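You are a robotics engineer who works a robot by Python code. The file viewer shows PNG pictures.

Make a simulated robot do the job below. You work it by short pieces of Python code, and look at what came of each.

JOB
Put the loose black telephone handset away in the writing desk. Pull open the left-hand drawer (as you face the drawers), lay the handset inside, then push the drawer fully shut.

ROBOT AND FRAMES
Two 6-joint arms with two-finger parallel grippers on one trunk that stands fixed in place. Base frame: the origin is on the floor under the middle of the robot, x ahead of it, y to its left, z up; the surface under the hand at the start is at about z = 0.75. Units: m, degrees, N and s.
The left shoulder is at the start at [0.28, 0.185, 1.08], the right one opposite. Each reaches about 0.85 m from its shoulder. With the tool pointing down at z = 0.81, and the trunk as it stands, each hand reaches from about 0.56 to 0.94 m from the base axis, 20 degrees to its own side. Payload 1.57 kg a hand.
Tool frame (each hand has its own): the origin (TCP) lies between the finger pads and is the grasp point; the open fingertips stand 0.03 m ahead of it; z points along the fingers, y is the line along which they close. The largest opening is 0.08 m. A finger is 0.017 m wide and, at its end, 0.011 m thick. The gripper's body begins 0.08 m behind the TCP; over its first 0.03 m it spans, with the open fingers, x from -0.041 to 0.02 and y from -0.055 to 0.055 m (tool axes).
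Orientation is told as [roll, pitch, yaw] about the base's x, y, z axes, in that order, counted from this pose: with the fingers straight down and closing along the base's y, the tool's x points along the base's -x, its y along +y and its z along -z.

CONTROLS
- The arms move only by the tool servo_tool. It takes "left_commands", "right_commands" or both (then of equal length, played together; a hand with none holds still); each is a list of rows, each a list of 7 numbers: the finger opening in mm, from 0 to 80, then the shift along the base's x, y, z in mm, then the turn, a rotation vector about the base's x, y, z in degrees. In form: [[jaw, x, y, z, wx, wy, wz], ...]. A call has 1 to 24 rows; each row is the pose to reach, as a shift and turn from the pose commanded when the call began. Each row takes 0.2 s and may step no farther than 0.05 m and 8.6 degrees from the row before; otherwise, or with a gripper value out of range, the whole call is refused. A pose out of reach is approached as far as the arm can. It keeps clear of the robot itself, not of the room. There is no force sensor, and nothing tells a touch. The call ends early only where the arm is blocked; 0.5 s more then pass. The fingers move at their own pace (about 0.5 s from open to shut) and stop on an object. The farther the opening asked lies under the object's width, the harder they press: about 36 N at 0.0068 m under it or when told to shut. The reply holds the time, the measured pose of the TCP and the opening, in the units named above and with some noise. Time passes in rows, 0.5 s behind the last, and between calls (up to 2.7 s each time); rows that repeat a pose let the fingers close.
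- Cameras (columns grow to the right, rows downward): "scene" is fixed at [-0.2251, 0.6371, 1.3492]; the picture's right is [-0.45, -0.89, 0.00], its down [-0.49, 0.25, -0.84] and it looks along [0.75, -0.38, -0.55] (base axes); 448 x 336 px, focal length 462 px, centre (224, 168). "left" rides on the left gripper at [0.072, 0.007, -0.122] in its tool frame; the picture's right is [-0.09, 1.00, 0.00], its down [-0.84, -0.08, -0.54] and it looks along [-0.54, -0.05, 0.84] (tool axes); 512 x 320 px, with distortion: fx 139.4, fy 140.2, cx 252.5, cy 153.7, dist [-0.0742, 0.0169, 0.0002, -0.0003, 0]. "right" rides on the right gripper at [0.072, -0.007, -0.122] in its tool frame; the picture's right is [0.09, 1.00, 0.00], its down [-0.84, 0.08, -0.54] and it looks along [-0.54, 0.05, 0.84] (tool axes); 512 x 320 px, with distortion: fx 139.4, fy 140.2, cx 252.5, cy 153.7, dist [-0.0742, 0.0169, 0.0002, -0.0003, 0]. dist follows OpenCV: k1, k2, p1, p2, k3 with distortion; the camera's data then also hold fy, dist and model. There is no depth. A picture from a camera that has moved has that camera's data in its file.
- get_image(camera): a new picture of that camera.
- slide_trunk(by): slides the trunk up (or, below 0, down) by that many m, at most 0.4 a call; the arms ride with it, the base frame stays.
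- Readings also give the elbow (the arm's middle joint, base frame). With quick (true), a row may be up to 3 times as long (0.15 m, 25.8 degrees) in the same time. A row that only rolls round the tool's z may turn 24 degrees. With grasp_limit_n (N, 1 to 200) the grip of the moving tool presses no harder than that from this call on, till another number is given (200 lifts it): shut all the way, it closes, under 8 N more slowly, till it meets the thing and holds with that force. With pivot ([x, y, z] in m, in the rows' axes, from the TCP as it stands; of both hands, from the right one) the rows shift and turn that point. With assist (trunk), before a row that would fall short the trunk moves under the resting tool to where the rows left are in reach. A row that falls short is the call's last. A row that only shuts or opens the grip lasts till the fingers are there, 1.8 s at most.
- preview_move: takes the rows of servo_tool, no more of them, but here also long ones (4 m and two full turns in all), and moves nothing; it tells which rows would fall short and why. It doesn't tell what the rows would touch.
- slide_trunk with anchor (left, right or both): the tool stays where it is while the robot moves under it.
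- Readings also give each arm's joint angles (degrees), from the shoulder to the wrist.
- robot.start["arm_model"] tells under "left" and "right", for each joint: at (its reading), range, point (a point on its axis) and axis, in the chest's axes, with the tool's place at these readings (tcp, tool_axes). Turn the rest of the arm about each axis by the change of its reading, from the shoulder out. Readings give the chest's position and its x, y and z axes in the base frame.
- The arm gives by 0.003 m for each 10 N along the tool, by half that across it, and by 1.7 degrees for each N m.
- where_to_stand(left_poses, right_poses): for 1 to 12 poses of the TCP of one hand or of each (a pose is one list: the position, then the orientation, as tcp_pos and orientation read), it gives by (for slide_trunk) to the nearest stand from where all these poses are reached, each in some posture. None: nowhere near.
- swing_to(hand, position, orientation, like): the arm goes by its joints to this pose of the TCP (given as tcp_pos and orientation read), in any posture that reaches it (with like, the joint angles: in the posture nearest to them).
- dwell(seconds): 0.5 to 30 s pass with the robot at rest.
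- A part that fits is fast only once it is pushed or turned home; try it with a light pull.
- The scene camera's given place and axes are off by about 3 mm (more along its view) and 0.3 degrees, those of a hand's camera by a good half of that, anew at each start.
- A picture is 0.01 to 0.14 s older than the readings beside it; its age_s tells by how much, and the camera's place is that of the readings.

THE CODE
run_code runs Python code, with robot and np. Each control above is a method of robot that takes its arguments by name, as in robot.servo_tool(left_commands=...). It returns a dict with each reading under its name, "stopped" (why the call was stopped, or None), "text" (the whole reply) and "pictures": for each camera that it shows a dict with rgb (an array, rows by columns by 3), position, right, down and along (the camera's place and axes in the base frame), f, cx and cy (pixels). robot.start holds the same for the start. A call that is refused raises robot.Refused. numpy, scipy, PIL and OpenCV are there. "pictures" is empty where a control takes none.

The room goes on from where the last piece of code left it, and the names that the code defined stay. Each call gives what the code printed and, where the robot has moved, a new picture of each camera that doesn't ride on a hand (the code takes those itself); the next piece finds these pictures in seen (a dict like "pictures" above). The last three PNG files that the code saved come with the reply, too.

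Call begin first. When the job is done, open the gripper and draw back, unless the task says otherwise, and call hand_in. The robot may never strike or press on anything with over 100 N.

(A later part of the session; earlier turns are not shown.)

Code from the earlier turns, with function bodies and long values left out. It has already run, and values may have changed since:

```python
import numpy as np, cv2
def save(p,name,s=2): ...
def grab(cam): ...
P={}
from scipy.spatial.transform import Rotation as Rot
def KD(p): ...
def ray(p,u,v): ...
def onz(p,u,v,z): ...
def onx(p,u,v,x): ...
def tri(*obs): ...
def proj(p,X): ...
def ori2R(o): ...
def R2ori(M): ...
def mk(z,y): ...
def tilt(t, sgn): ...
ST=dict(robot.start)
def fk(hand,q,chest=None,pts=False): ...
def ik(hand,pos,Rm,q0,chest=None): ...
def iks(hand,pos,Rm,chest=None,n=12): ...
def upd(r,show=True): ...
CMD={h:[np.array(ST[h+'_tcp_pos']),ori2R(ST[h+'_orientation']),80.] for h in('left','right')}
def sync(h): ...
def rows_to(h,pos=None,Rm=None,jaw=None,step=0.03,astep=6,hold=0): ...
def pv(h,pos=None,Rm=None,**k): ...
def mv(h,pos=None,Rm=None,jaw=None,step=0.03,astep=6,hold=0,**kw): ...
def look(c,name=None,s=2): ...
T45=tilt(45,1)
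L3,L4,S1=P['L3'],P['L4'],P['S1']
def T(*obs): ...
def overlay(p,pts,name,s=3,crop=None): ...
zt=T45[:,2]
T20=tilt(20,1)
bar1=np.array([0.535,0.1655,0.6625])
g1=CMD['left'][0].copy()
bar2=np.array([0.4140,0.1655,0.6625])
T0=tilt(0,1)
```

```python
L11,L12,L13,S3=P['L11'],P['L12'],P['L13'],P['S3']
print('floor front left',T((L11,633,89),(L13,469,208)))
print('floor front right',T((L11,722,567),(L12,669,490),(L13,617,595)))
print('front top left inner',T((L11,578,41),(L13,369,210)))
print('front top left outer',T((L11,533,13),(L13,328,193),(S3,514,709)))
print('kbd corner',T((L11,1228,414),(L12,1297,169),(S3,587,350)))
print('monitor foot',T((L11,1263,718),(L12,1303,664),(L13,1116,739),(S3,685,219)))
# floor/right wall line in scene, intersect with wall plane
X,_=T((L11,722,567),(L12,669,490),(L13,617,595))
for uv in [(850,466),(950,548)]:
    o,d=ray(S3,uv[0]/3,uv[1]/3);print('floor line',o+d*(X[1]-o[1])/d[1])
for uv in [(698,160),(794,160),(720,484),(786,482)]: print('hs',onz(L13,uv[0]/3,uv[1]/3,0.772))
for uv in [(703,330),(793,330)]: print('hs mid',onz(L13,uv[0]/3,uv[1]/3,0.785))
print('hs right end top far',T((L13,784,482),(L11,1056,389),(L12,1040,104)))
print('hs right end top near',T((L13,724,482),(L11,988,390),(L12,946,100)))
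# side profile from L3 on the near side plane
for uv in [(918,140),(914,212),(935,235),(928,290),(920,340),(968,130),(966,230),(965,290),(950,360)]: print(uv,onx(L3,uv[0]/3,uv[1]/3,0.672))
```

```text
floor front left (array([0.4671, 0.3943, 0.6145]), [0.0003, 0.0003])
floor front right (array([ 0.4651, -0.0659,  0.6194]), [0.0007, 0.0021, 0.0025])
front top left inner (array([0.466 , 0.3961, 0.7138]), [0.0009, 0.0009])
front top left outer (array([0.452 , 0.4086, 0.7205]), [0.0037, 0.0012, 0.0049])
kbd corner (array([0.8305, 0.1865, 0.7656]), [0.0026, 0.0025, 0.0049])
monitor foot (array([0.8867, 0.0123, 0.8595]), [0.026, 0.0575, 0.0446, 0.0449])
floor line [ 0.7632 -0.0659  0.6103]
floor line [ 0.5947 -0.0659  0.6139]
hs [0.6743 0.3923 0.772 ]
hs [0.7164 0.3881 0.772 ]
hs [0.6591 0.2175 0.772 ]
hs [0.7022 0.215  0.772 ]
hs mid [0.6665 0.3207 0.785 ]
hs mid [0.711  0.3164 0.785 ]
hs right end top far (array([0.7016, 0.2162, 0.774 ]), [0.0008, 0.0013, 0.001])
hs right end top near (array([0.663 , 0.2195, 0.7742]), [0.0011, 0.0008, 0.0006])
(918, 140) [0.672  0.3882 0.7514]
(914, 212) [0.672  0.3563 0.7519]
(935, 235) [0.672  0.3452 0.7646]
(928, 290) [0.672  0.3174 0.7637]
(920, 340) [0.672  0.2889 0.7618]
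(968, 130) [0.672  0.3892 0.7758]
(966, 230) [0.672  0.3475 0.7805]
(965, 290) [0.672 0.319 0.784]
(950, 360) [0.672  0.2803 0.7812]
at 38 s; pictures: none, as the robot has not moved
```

```python
TH=Rot.from_euler('z',-4.8,degrees=True).as_matrix()@T0
mv('left',[0.6885,0.303,0.83],TH,jaw=70,step=0.02)
look('left','L14',2)
mv('left',[0.6885,0.303,0.787],TH,step=0.01)
look('left','L15',3);look('scene','S4');
```

```text
t 38.8 stopped None | L [0.6892, 0.3013, 0.8316] [-0.1, -0.1, -94.5] 0.0699 [16.0, 69.4, 0.0, 96.6, 0.4, 14.1, -111.0] | R [0.604, -0.0757, 1.1749] [0.0, -0.1, -0.1] 0.0804 | chest [0.2797, -0.0003, 1.247]
t 40.4 stopped None | L [0.689, 0.3021, 0.7872] [-0.1, -0.2, -94.5] 0.0699 [16.1, 76.6, 0.0, 91.1, 0.5, 12.4, -111.1] | R [0.604, -0.0757, 1.1748] [0.0, -0.1, -0.1] 0.0804 | chest [0.2797, -0.0003, 1.247]
at 40 s; pictures: scene, L14.png, L15.png, S4.png
```

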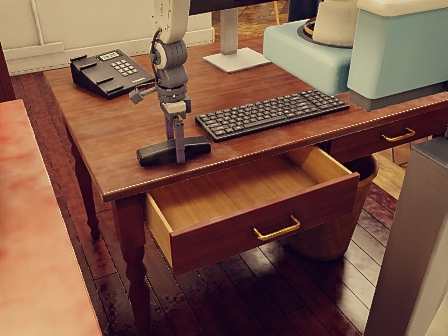

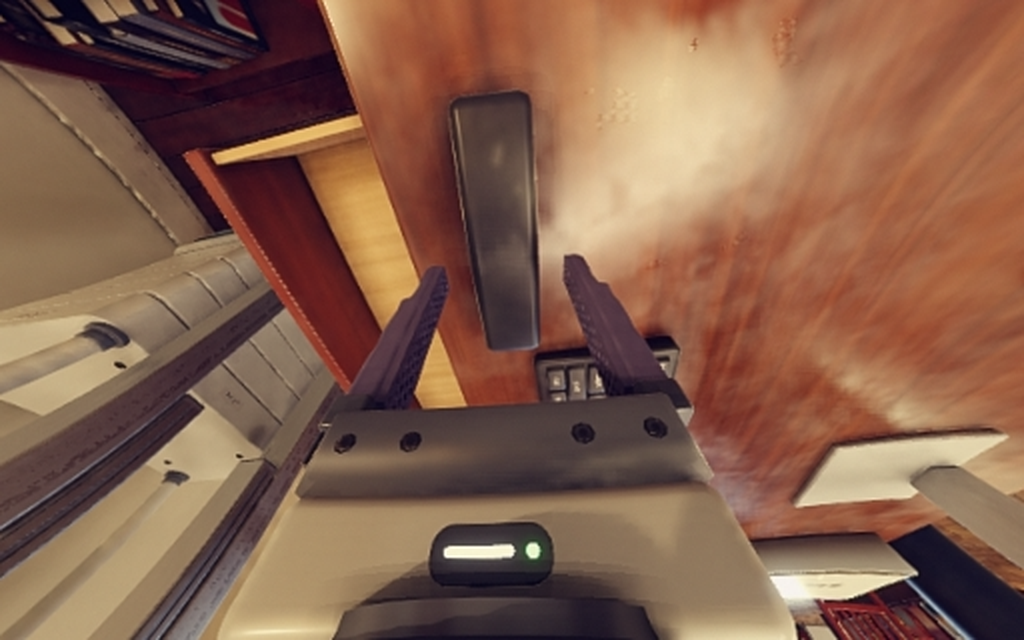

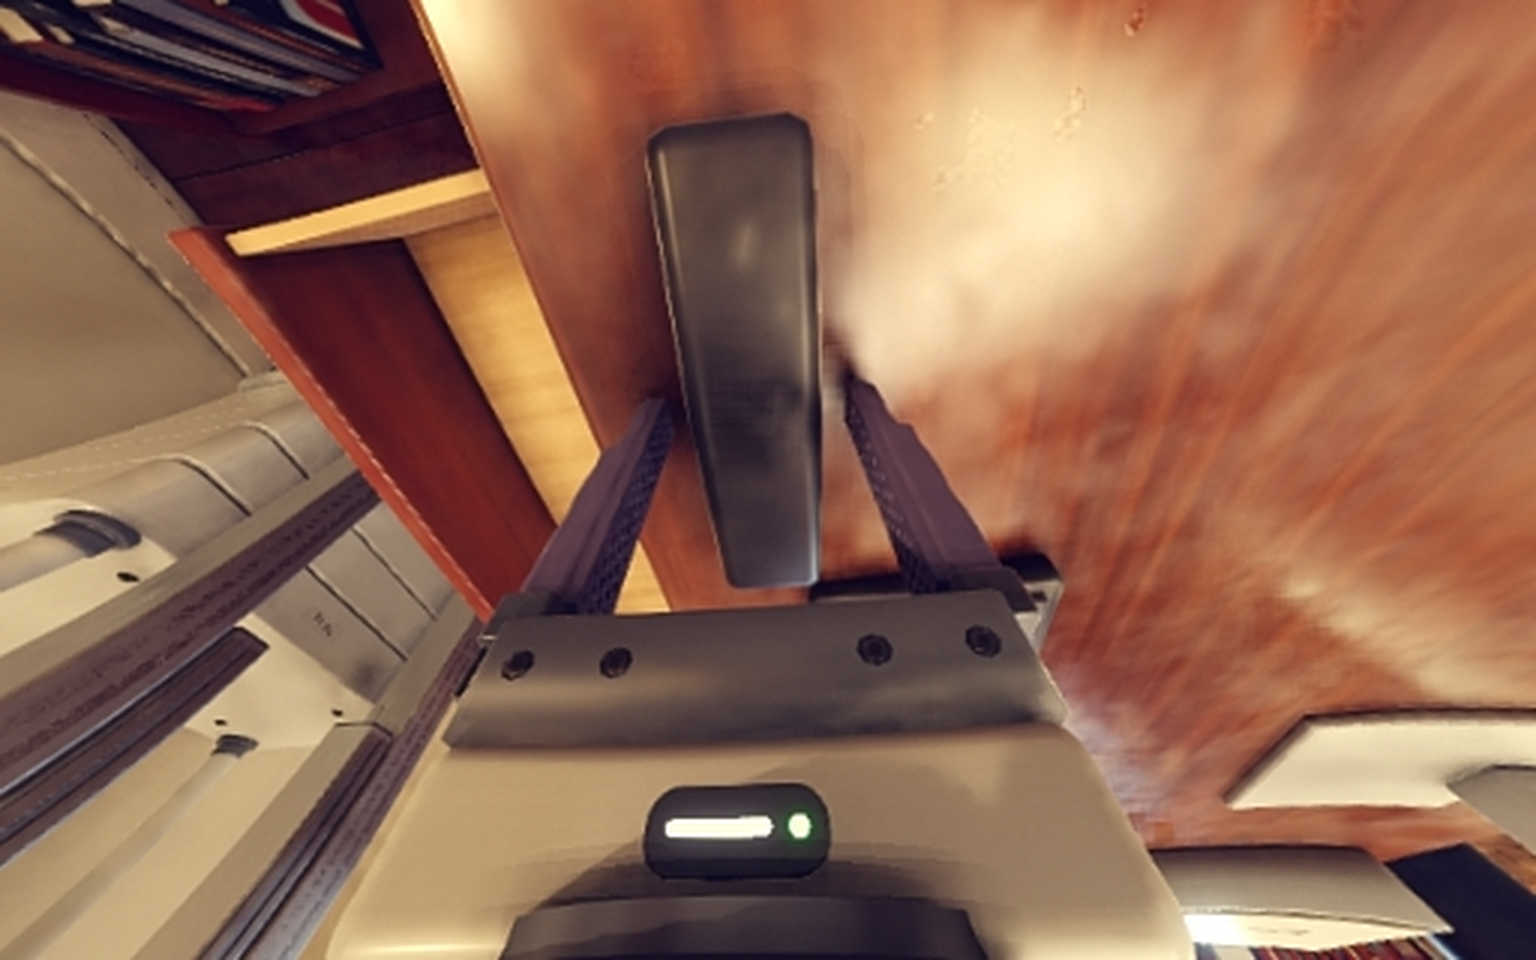

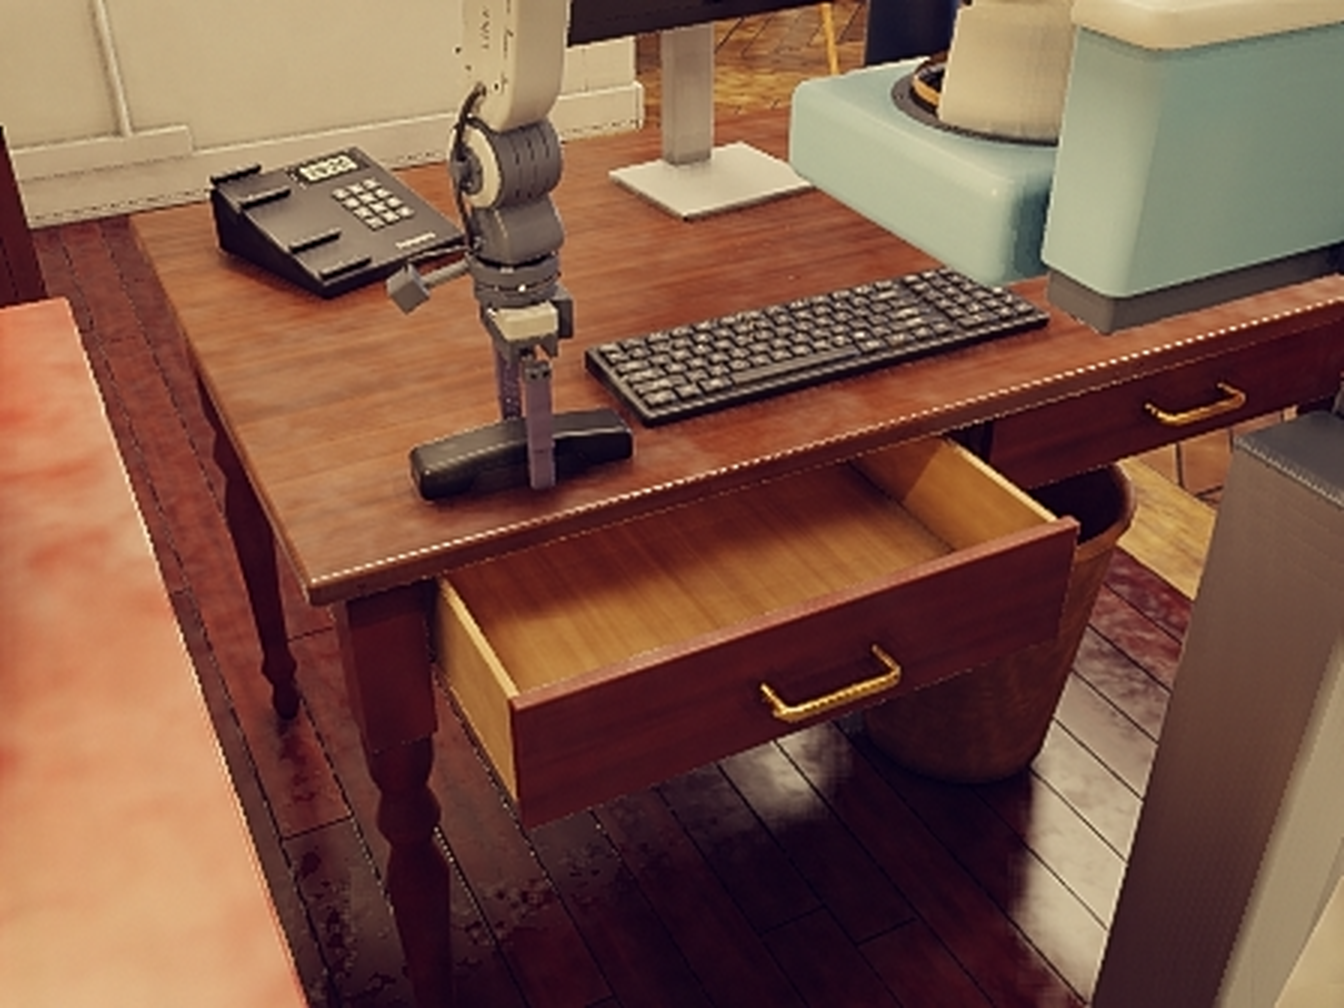

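```python
mv('left',jaw=0,hold=3,grasp_limit_n=28)
look('left','L16',2)
if 0.035<ST['left_gripper_width']<0.055:
    mv('left',[0.6885,0.303,0.847],step=0.012)
    look('left','L17',2);look('scene','S5')
pv('left',[0.535,0.19,0.847],T0)
```

```text
t 42.1 stopped None | L [0.6884, 0.3017, 0.7874] [-0.1, -0.2, -94.7] 0.039 [16.1, 76.5, 0.0, 91.2, 0.5, 12.4, -111.4] | R [0.604, -0.0757, 1.1748] [0.0, -0.1, -0.1] 0.0804 | chest [0.2797, -0.0003, 1.247]
t 43.7 stopped None | L [0.6871, 0.3036, 0.8463] [-0.1, -0.1, -95.0] 0.039 [16.3, 66.8, 0.0, 98.4, 0.5, 15.0, -111.6] | R [0.6041, -0.0756, 1.1748] [0.0, -0.1, -0.1] 0.0804 | chest [0.2798, -0.0002, 1.2469]
every row is in reach
at 44 s; pictures: scene, L16.png, L17.png, S5.png
```

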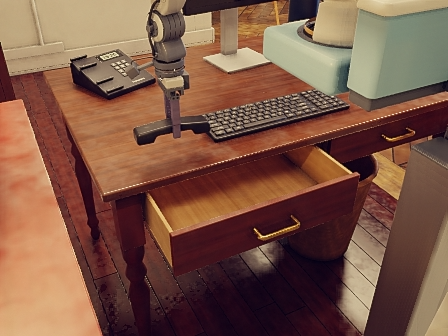

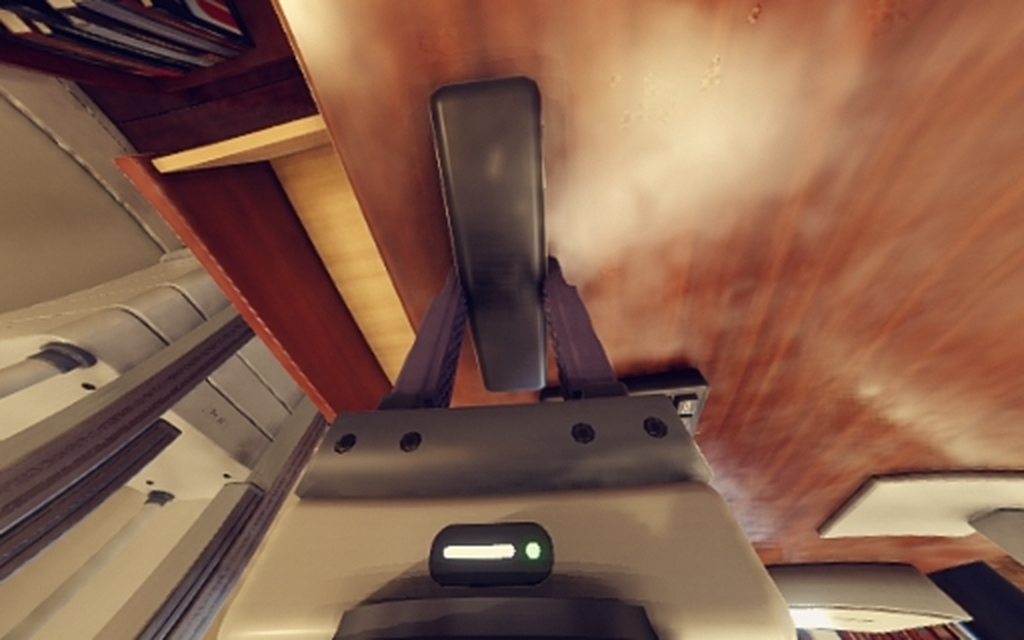

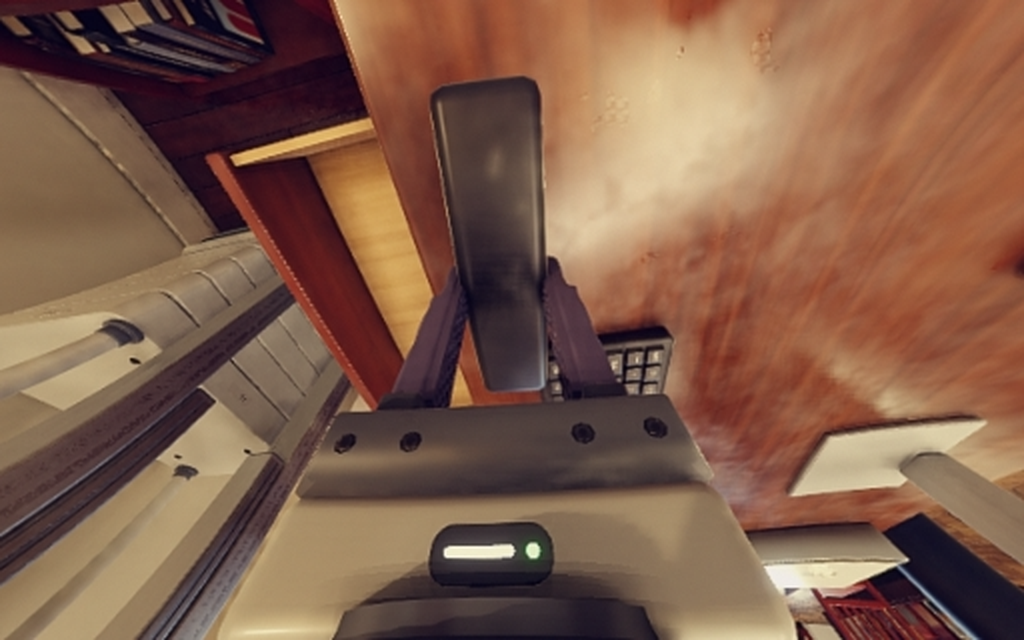

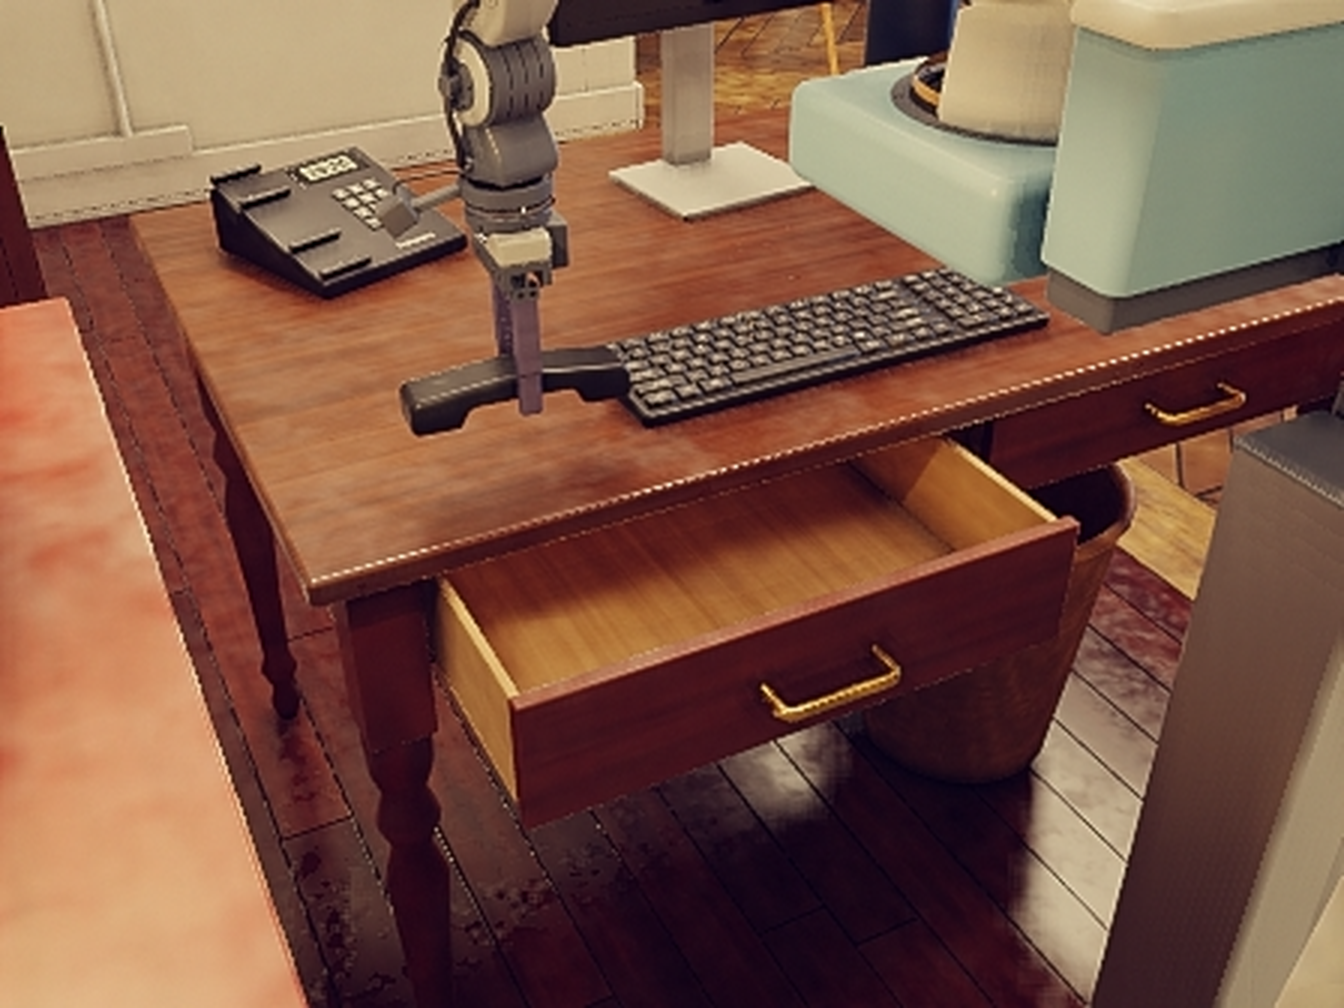

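```python
mv('left',[0.536,0.19,0.847],T0,step=0.02)
pv('left',[0.536,0.19,0.65],T0)
mv('left',[0.536,0.19,0.72],T0,step=0.02)
look('left','L18',2)
mv('left',[0.536,0.19,0.667],T0,step=0.01)
look('left','L19',3);look('scene','S6');
```

```text
t 46.2 stopped None | L [0.5342, 0.1885, 0.8464] [-0.3, 0.0, -90.4] 0.039 [0.8, 63.9, 0.0, 133.8, 0.2, -17.4, -91.3] | R [0.6041, -0.0757, 1.1748] [0.0, -0.1, -0.1] 0.0804 | chest [0.2798, -0.0003, 1.247]
every row is in reach
t 48.0 stopped None | L [0.5355, 0.1884, 0.7218] [-0.3, -0.1, -89.8] 0.039 [0.8, 86.8, 0.0, 114.8, 0.1, -21.3, -90.7] | R [0.604, -0.0757, 1.1749] [0.0, -0.1, -0.1] 0.0804 | chest [0.2797, -0.0003, 1.247]
t 49.6 stopped None | L [0.5345, 0.1891, 0.6667] [-0.2, -0.1, -89.8] 0.039 [0.9, 96.0, 0.0, 104.2, 0.1, -20.0, -90.8] | R [0.604, -0.0757, 1.1748] [0.0, -0.1, -0.1] 0.0804 | chest [0.2797, -0.0003, 1.247]
at 50 s; pictures: scene, L18.png, L19.png, S6.png
```

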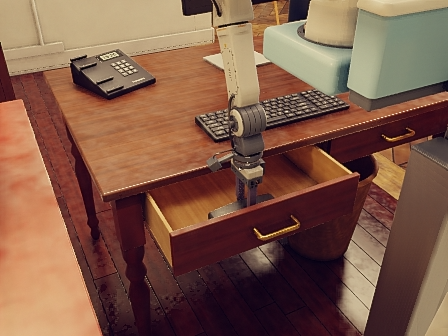

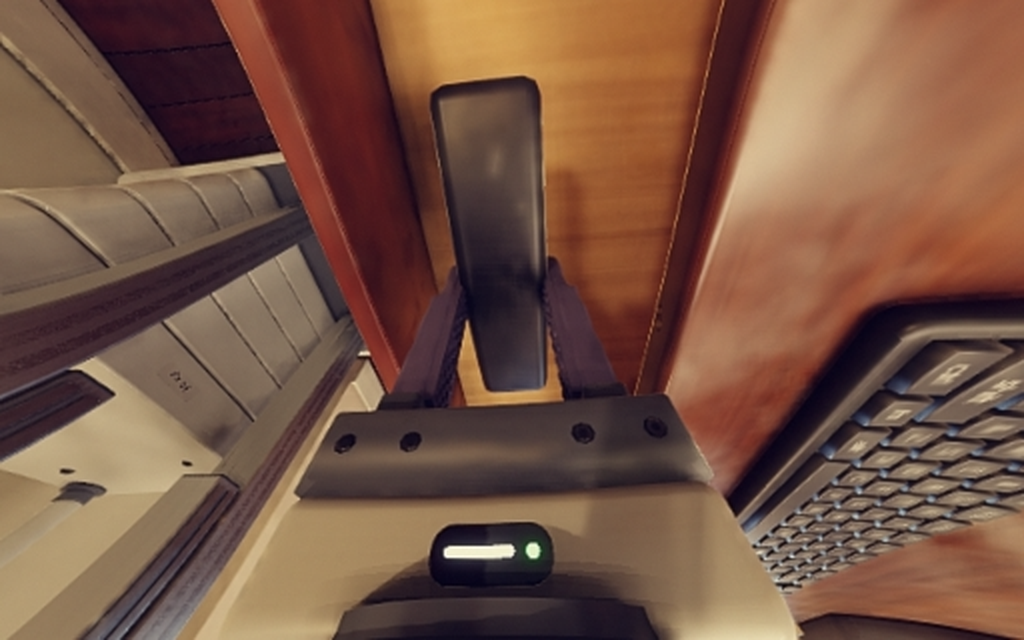

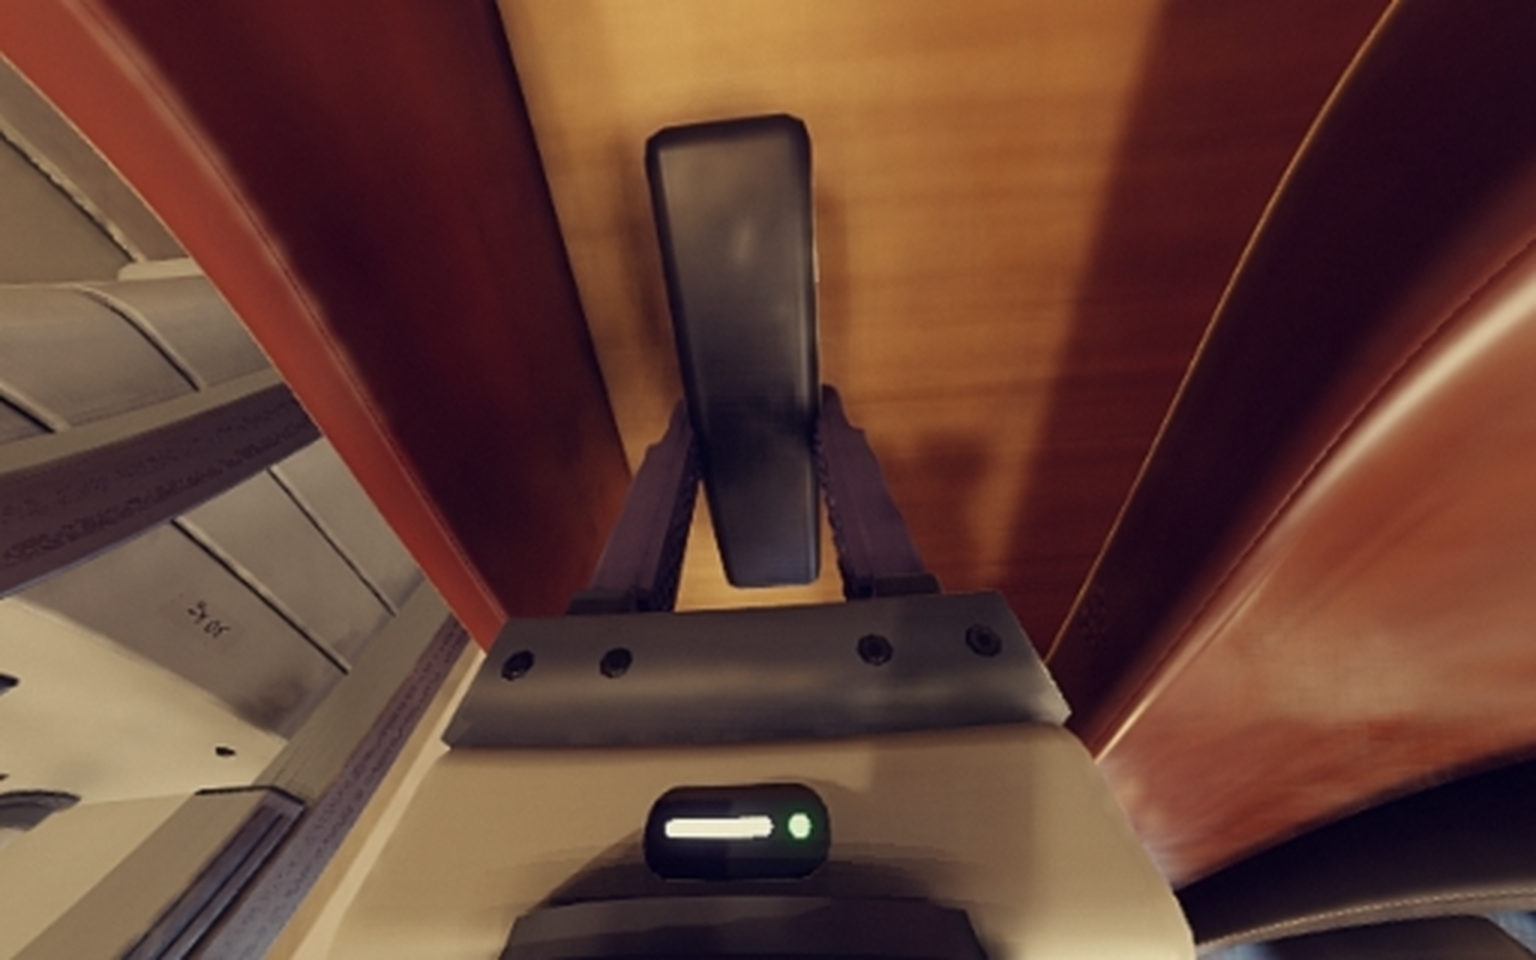

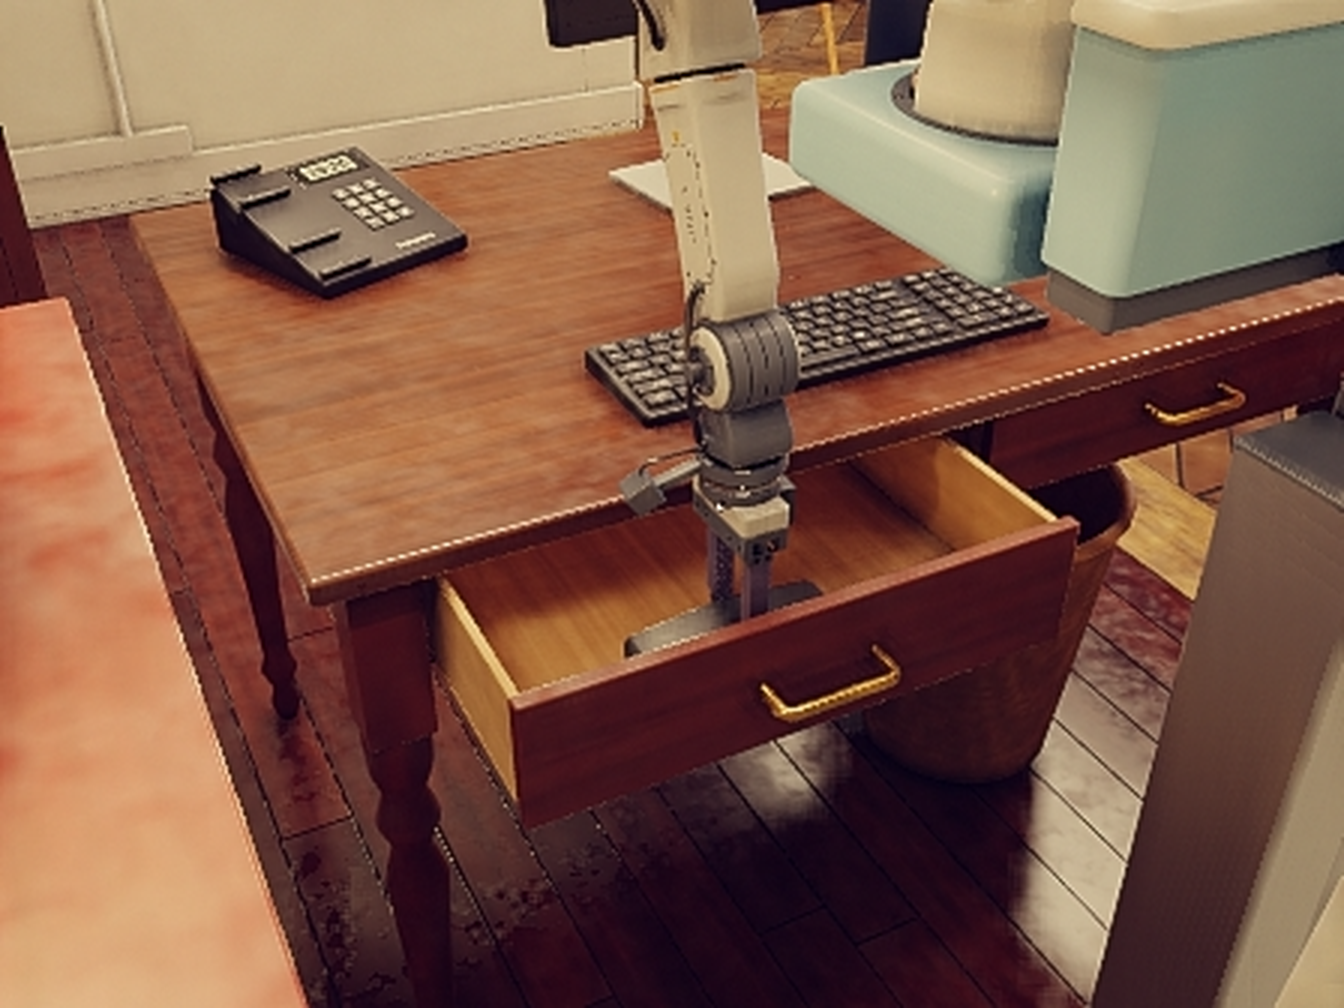

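```python
for z in [0.660,0.657,0.654,0.651,0.648,0.645]:
    mv('left',[0.536,0.19,z],T0,hold=1)
    e=ST['left_tcp_pos'][2]-z;print(z,round(e,4))
    if e>0.002: break
look('left','L20',3);
```

```text
t 50.3 stopped None | L [0.5356, 0.1886, 0.6599] [-0.3, -0.1, -89.8] 0.039 [0.9, 97.1, 0.0, 102.8, 0.1, -19.6, -90.7] | R [0.604, -0.0757, 1.1748] [0.0, -0.1, -0.1] 0.0804 | chest [0.2797, -0.0003, 1.247]
0.66 -0.0001
t 50.8 stopped None | L [0.5349, 0.1897, 0.6566] [-0.3, -0.1, -89.8] 0.039 [0.9, 97.5, 0.0, 102.2, 0.1, -19.4, -90.8] | R [0.6041, -0.0757, 1.1748] [0.0, -0.1, -0.1] 0.0804 | chest [0.2798, -0.0003, 1.247]
0.657 -0.0004
t 51.4 stopped None | L [0.5344, 0.1883, 0.6538] [-0.2, -0.1, -89.8] 0.039 [0.9, 98.0, 0.0, 101.5, 0.1, -19.3, -90.8] | R [0.604, -0.0757, 1.1748] [0.0, -0.1, -0.1] 0.0804 | chest [0.2797, -0.0003, 1.247]
0.654 -0.0002
t 52.0 stopped None | L [0.5342, 0.1896, 0.6512] [-0.3, -0.1, -89.8] 0.039 [1.0, 98.5, 0.0, 101.0, 0.1, -19.2, -90.8] | R [0.604, -0.0757, 1.1748] [0.0, -0.1, -0.1] 0.0804 | chest [0.2797, -0.0002, 1.247]
0.651 0.0002
t 52.5 stopped None | L [0.5341, 0.1884, 0.6489] [-0.1, -0.1, -89.8] 0.039 [0.9, 99.1, 0.0, 100.5, -0.2, -19.4, -90.5] | R [0.6039, -0.0757, 1.175] [0.0, -0.1, -0.1] 0.0804 | chest [0.2796, -0.0003, 1.2471]
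0.648 0.0009
t 52.9 stopped None | L [0.5342, 0.1883, 0.6488] [-0.1, 0.0, -89.8] 0.039 [0.9, 99.1, 0.0, 100.4, 0.0, -19.4, -90.7] | R [0.6037, -0.0759, 1.1749] [0.0, -0.1, -0.1] 0.0804 | chest [0.2793, -0.0004, 1.2473]
0.645 0.0038
at 53 s; pictures: scene, L20.png
```

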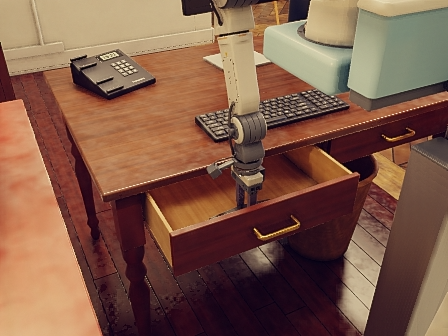

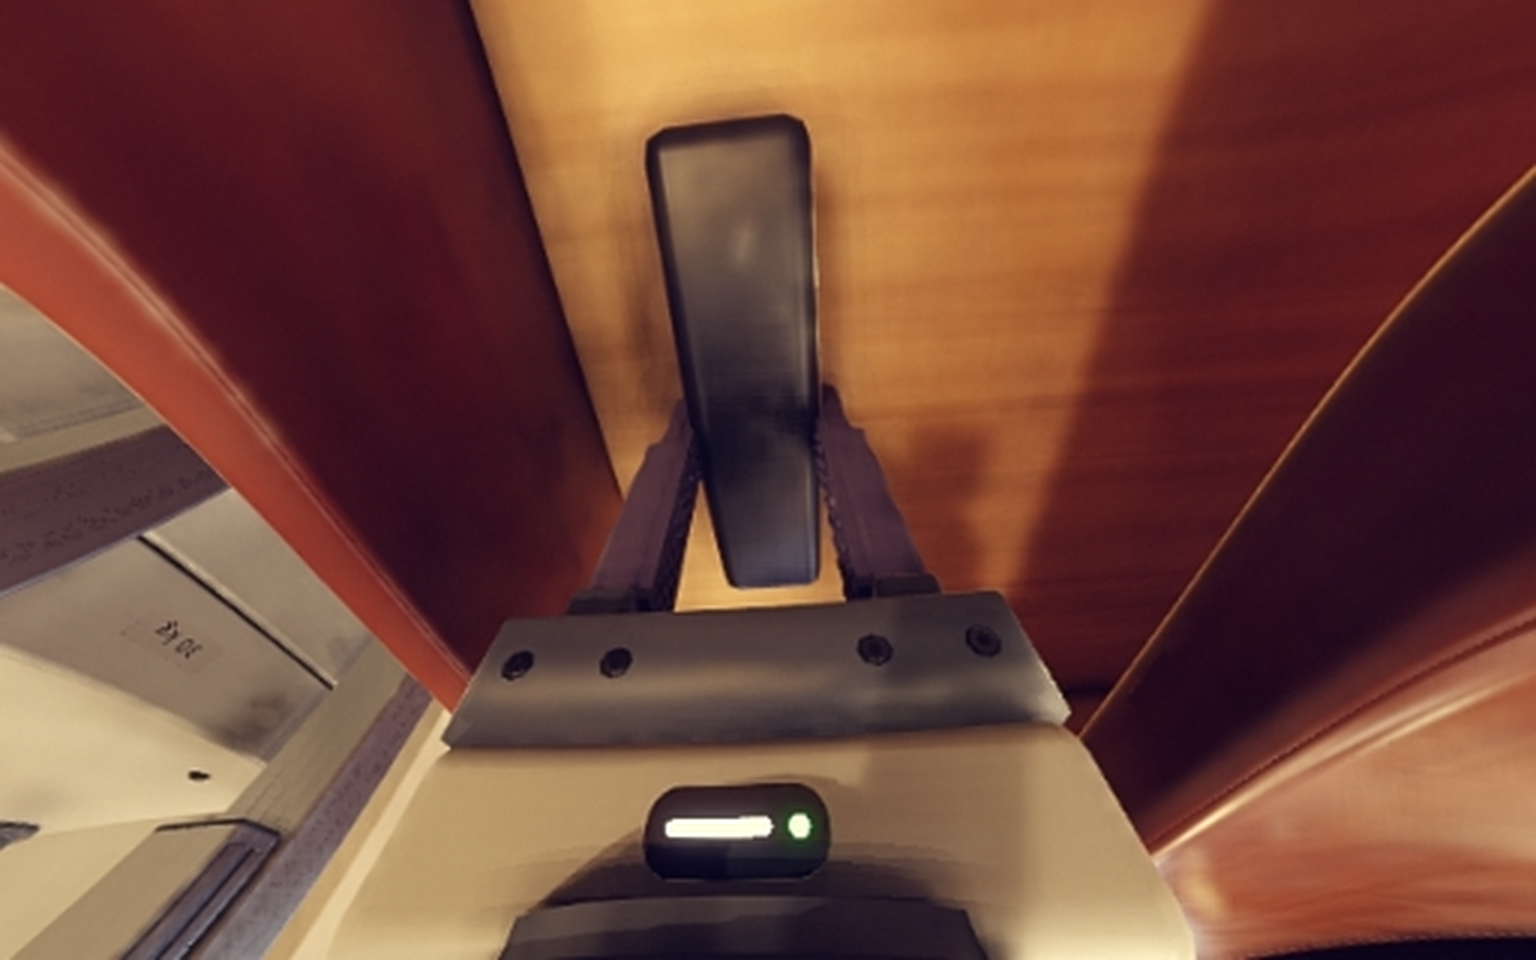

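```python
mv('left',[0.536,0.19,0.6485],T0)
mv('left',jaw=62,hold=2)
mv('left',[0.536,0.19,0.80],T0,step=0.02)
look('left','L21',3);look('scene','S7');
```

```text
t 53.4 stopped None | L [0.5344, 0.1881, 0.6488] [-0.1, 0.0, -89.8] 0.039 [0.8, 99.0, 0.0, 100.5, 0.0, -19.4, -90.6] | R [0.6038, -0.0757, 1.1745] [0.0, -0.1, -0.1] 0.0804 | chest [0.2796, -0.0003, 1.2468]
t 54.3 stopped None | L [0.5356, 0.1886, 0.6477] [-0.1, 0.0, -89.8] 0.0615 [0.8, 99.2, 0.0, 100.2, -0.1, -19.3, -90.6] | R [0.604, -0.0757, 1.1749] [0.0, -0.1, -0.1] 0.0804 | chest [0.2797, -0.0003, 1.247]
t 56.4 stopped None | L [0.5354, 0.1901, 0.7993] [-0.1, 0.0, -89.8] 0.0615 [1.3, 73.0, 0.0, 127.5, -0.1, -20.4, -91.1] | R [0.604, -0.0757, 1.1748] [0.0, -0.1, -0.1] 0.0804 | chest [0.2797, -0.0003, 1.247]
at 56 s; pictures: scene, L21.png, S7.png
```

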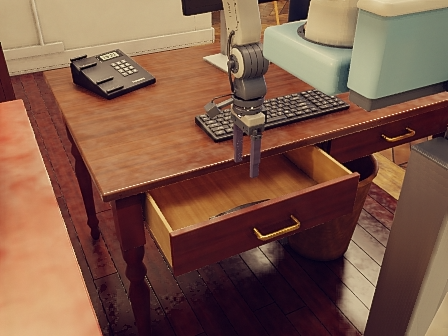

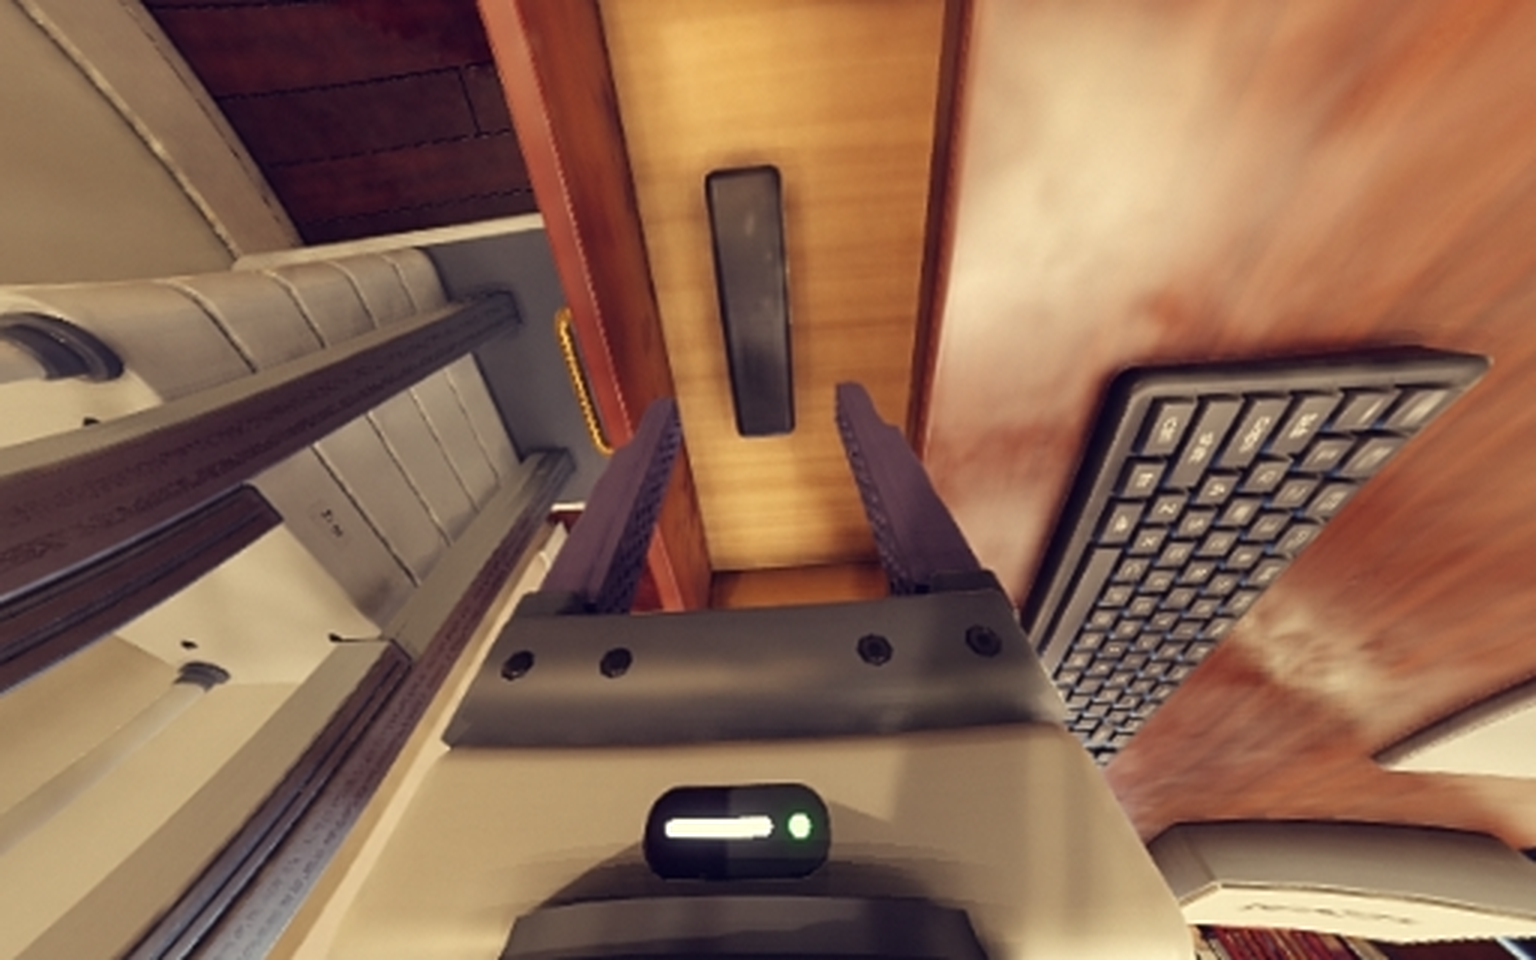

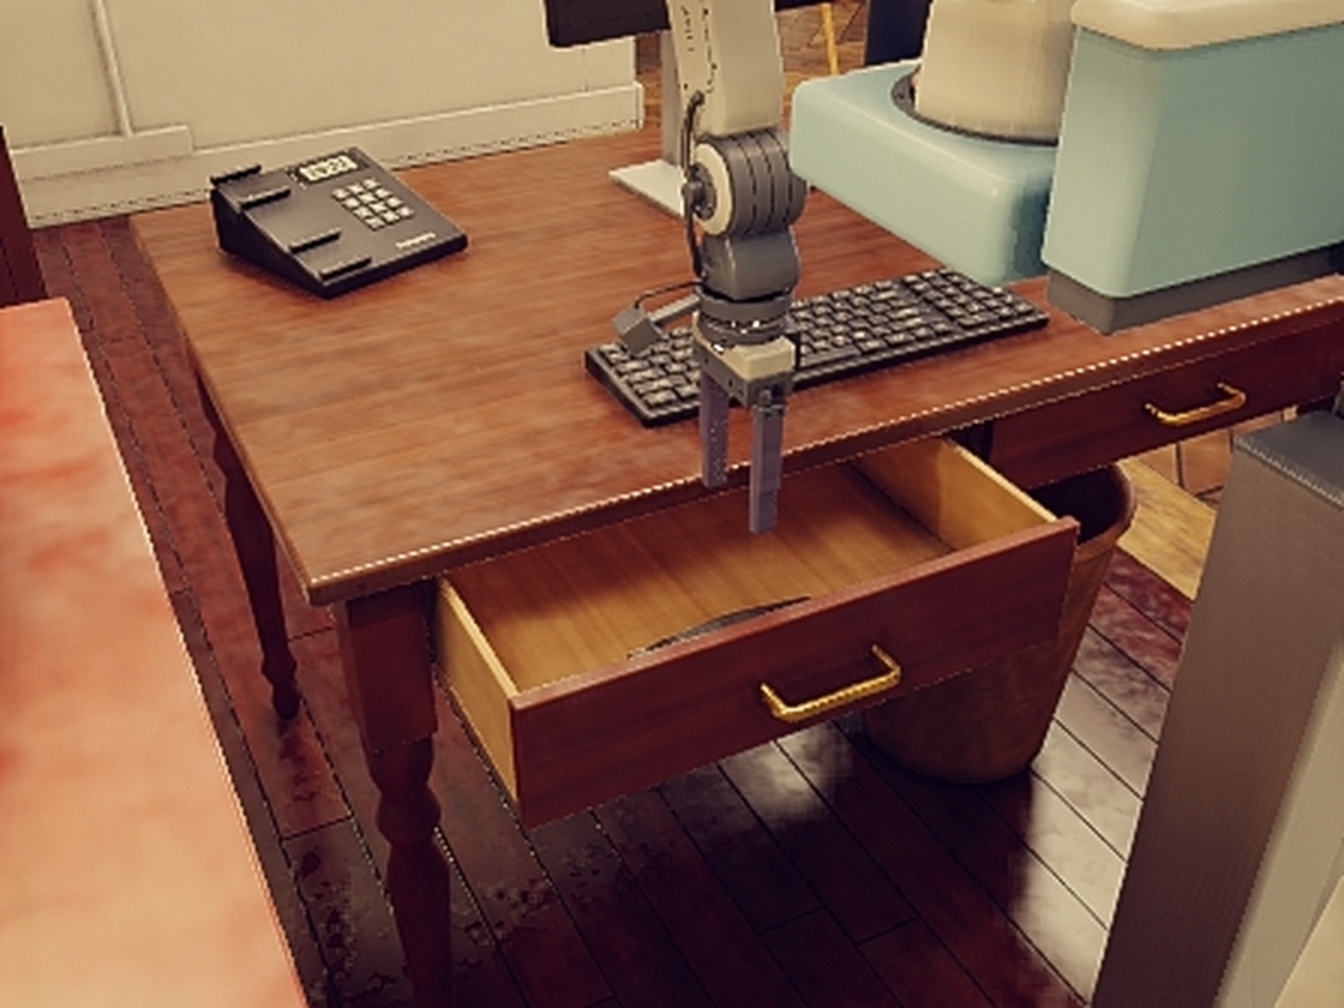

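```python
pv('left',[0.41,0.18,0.785],tilt(10,1))
mv('left',[0.41,0.18,0.785],tilt(10,1),jaw=24,step=0.025,grasp_limit_n=200)
mv('left',bar2-0.045*T20[:,2],T20,step=0.02)
p=look('left','L22',2)
overlay(p,[[bar2[0],y,bar2[2]] for y in np.linspace(.117,.215,8)],'ov.png',6,(170,20,350,200))
```

```text
every row is in reach
t 58.0 stopped None | L [0.4095, 0.18, 0.7849] [9.7, -0.1, -89.8] 0.0234 [-3.2, 94.4, 0.0, 144.9, 0.5, -69.0, -86.8] | R [0.604, -0.0756, 1.1749] [0.0, -0.1, -0.1] 0.0804 | chest [0.2797, -0.0002, 1.247]
t 59.6 stopped None | L [0.3986, 0.1644, 0.7043] [19.9, -0.1, -89.9] 0.0234 [-26.4, 113.5, 0.0, 128.6, 8.9, -80.1, -66.4] | R [0.6041, -0.0755, 1.1748] [0.0, -0.1, -0.1] 0.0804 | chest [0.2798, -0.0002, 1.247]
at 60 s; pictures: scene, L22.png, ov.png
```

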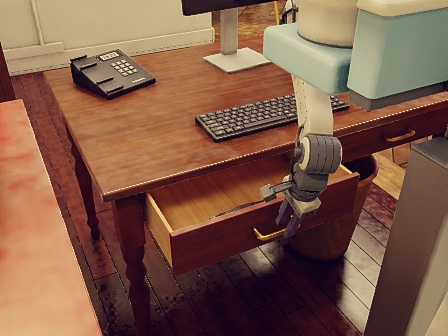

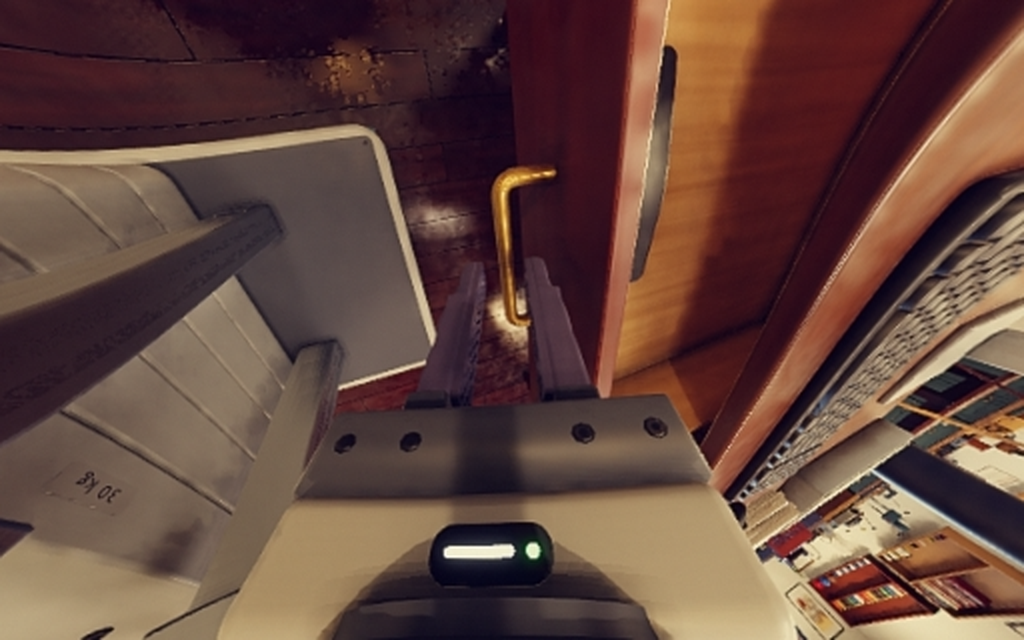

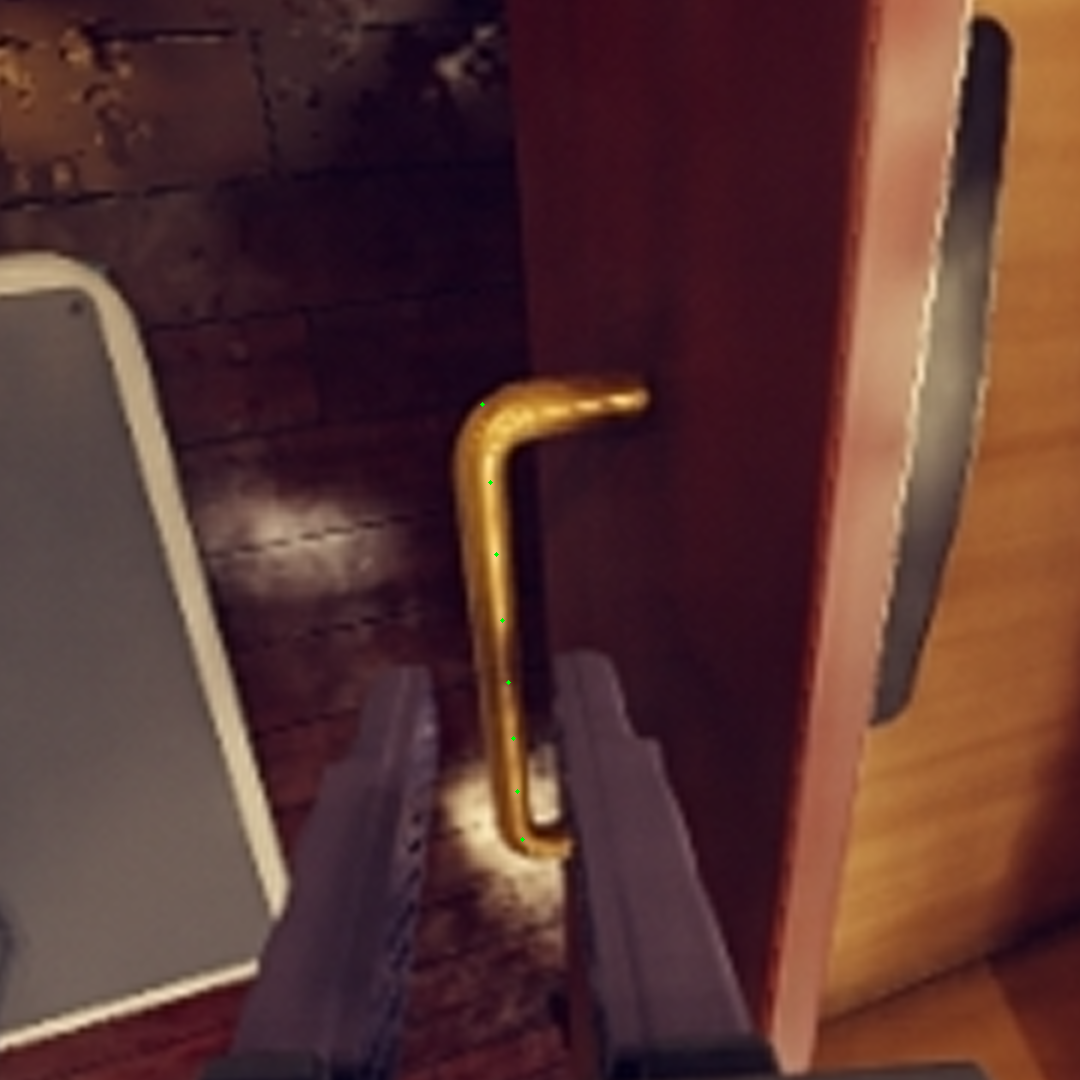

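```python
mv('left',bar2-0.012*T20[:,2],step=0.012)
mv('left',jaw=0,hold=1)
g2=CMD['left'][0].copy()
assert 0.007<ST['left_gripper_width']<0.013
mv('left',g2+[0.03,0,0],step=0.006)
mv('left',g2+[0.123,0,0],step=0.008)
bar3=np.array(ST['left_tcp_pos'])+0.012*T20[:,2]; bar3[1:]=[0.1655,0.6625]; print(bar3)
look('left','L23',2)
mv('left',bar3-0.015*T20[:,2],jaw=21,hold=1)
mv('left',bar3-0.015*zt,T45,astep=4)
look('left','L24',3);
```

```text
t 60.5 stopped None | L [0.4089, 0.1646, 0.6743] [19.9, -0.1, -90.0] 0.0234 [-21.0, 115.5, 0.0, 121.5, 7.3, -75.7, -71.9] | R [0.604, -0.0758, 1.1749] [0.0, -0.1, -0.1] 0.0804 | chest [0.2797, -0.0003, 1.247]
t 61.3 stopped None | L [0.4094, 0.1653, 0.6734] [20.0, -0.1, -89.7] 0.0098 [-20.9, 115.4, 0.0, 121.5, 7.3, -75.8, -71.7] | R [0.6041, -0.0757, 1.1747] [0.0, -0.1, -0.1] 0.0804 | chest [0.2797, -0.0003, 1.247]
t 63.1 stopped None | L [0.4351, 0.1644, 0.6727] [19.2, -0.1, -89.6] 0.0098 [-13.9, 111.6, 0.0, 120.5, 4.8, -70.9, -78.0] | R [0.6039, -0.0757, 1.1749] [0.0, -0.1, -0.1] 0.0804 | chest [0.2795, -0.0003, 1.247]
t 65.9 stopped None | L [0.5287, 0.1649, 0.6738] [19.1, 0.0, -89.5] 0.0098 [-6.7, 101.7, 0.0, 113.2, 2.9, -53.9, -84.9] | R [0.6038, -0.0758, 1.1749] [0.0, -0.1, -0.1] 0.0804 | chest [0.2795, -0.0003, 1.247]
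[0.5328 0.1655 0.6625]
t 66.5 stopped None | L [0.5279, 0.1643, 0.6758] [19.7, -0.2, -89.9] 0.0205 [-6.5, 101.9, 0.0, 113.8, 2.5, -55.4, -85.2] | R [0.604, -0.0757, 1.1749] [0.0, -0.1, -0.1] 0.0804 | chest [0.2797, -0.0003, 1.247]
t 68.6 stopped None | L [0.521, 0.1649, 0.6729] [44.9, -0.1, -90.1] 0.0205 [-13.3, 118.5, 0.0, 107.8, 9.2, -90.4, -80.4] | R [0.604, -0.0758, 1.1748] [0.0, -0.1, -0.1] 0.0804 | chest [0.2797, -0.0003, 1.247]
at 69 s; pictures: scene, L23.png, L24.png
```

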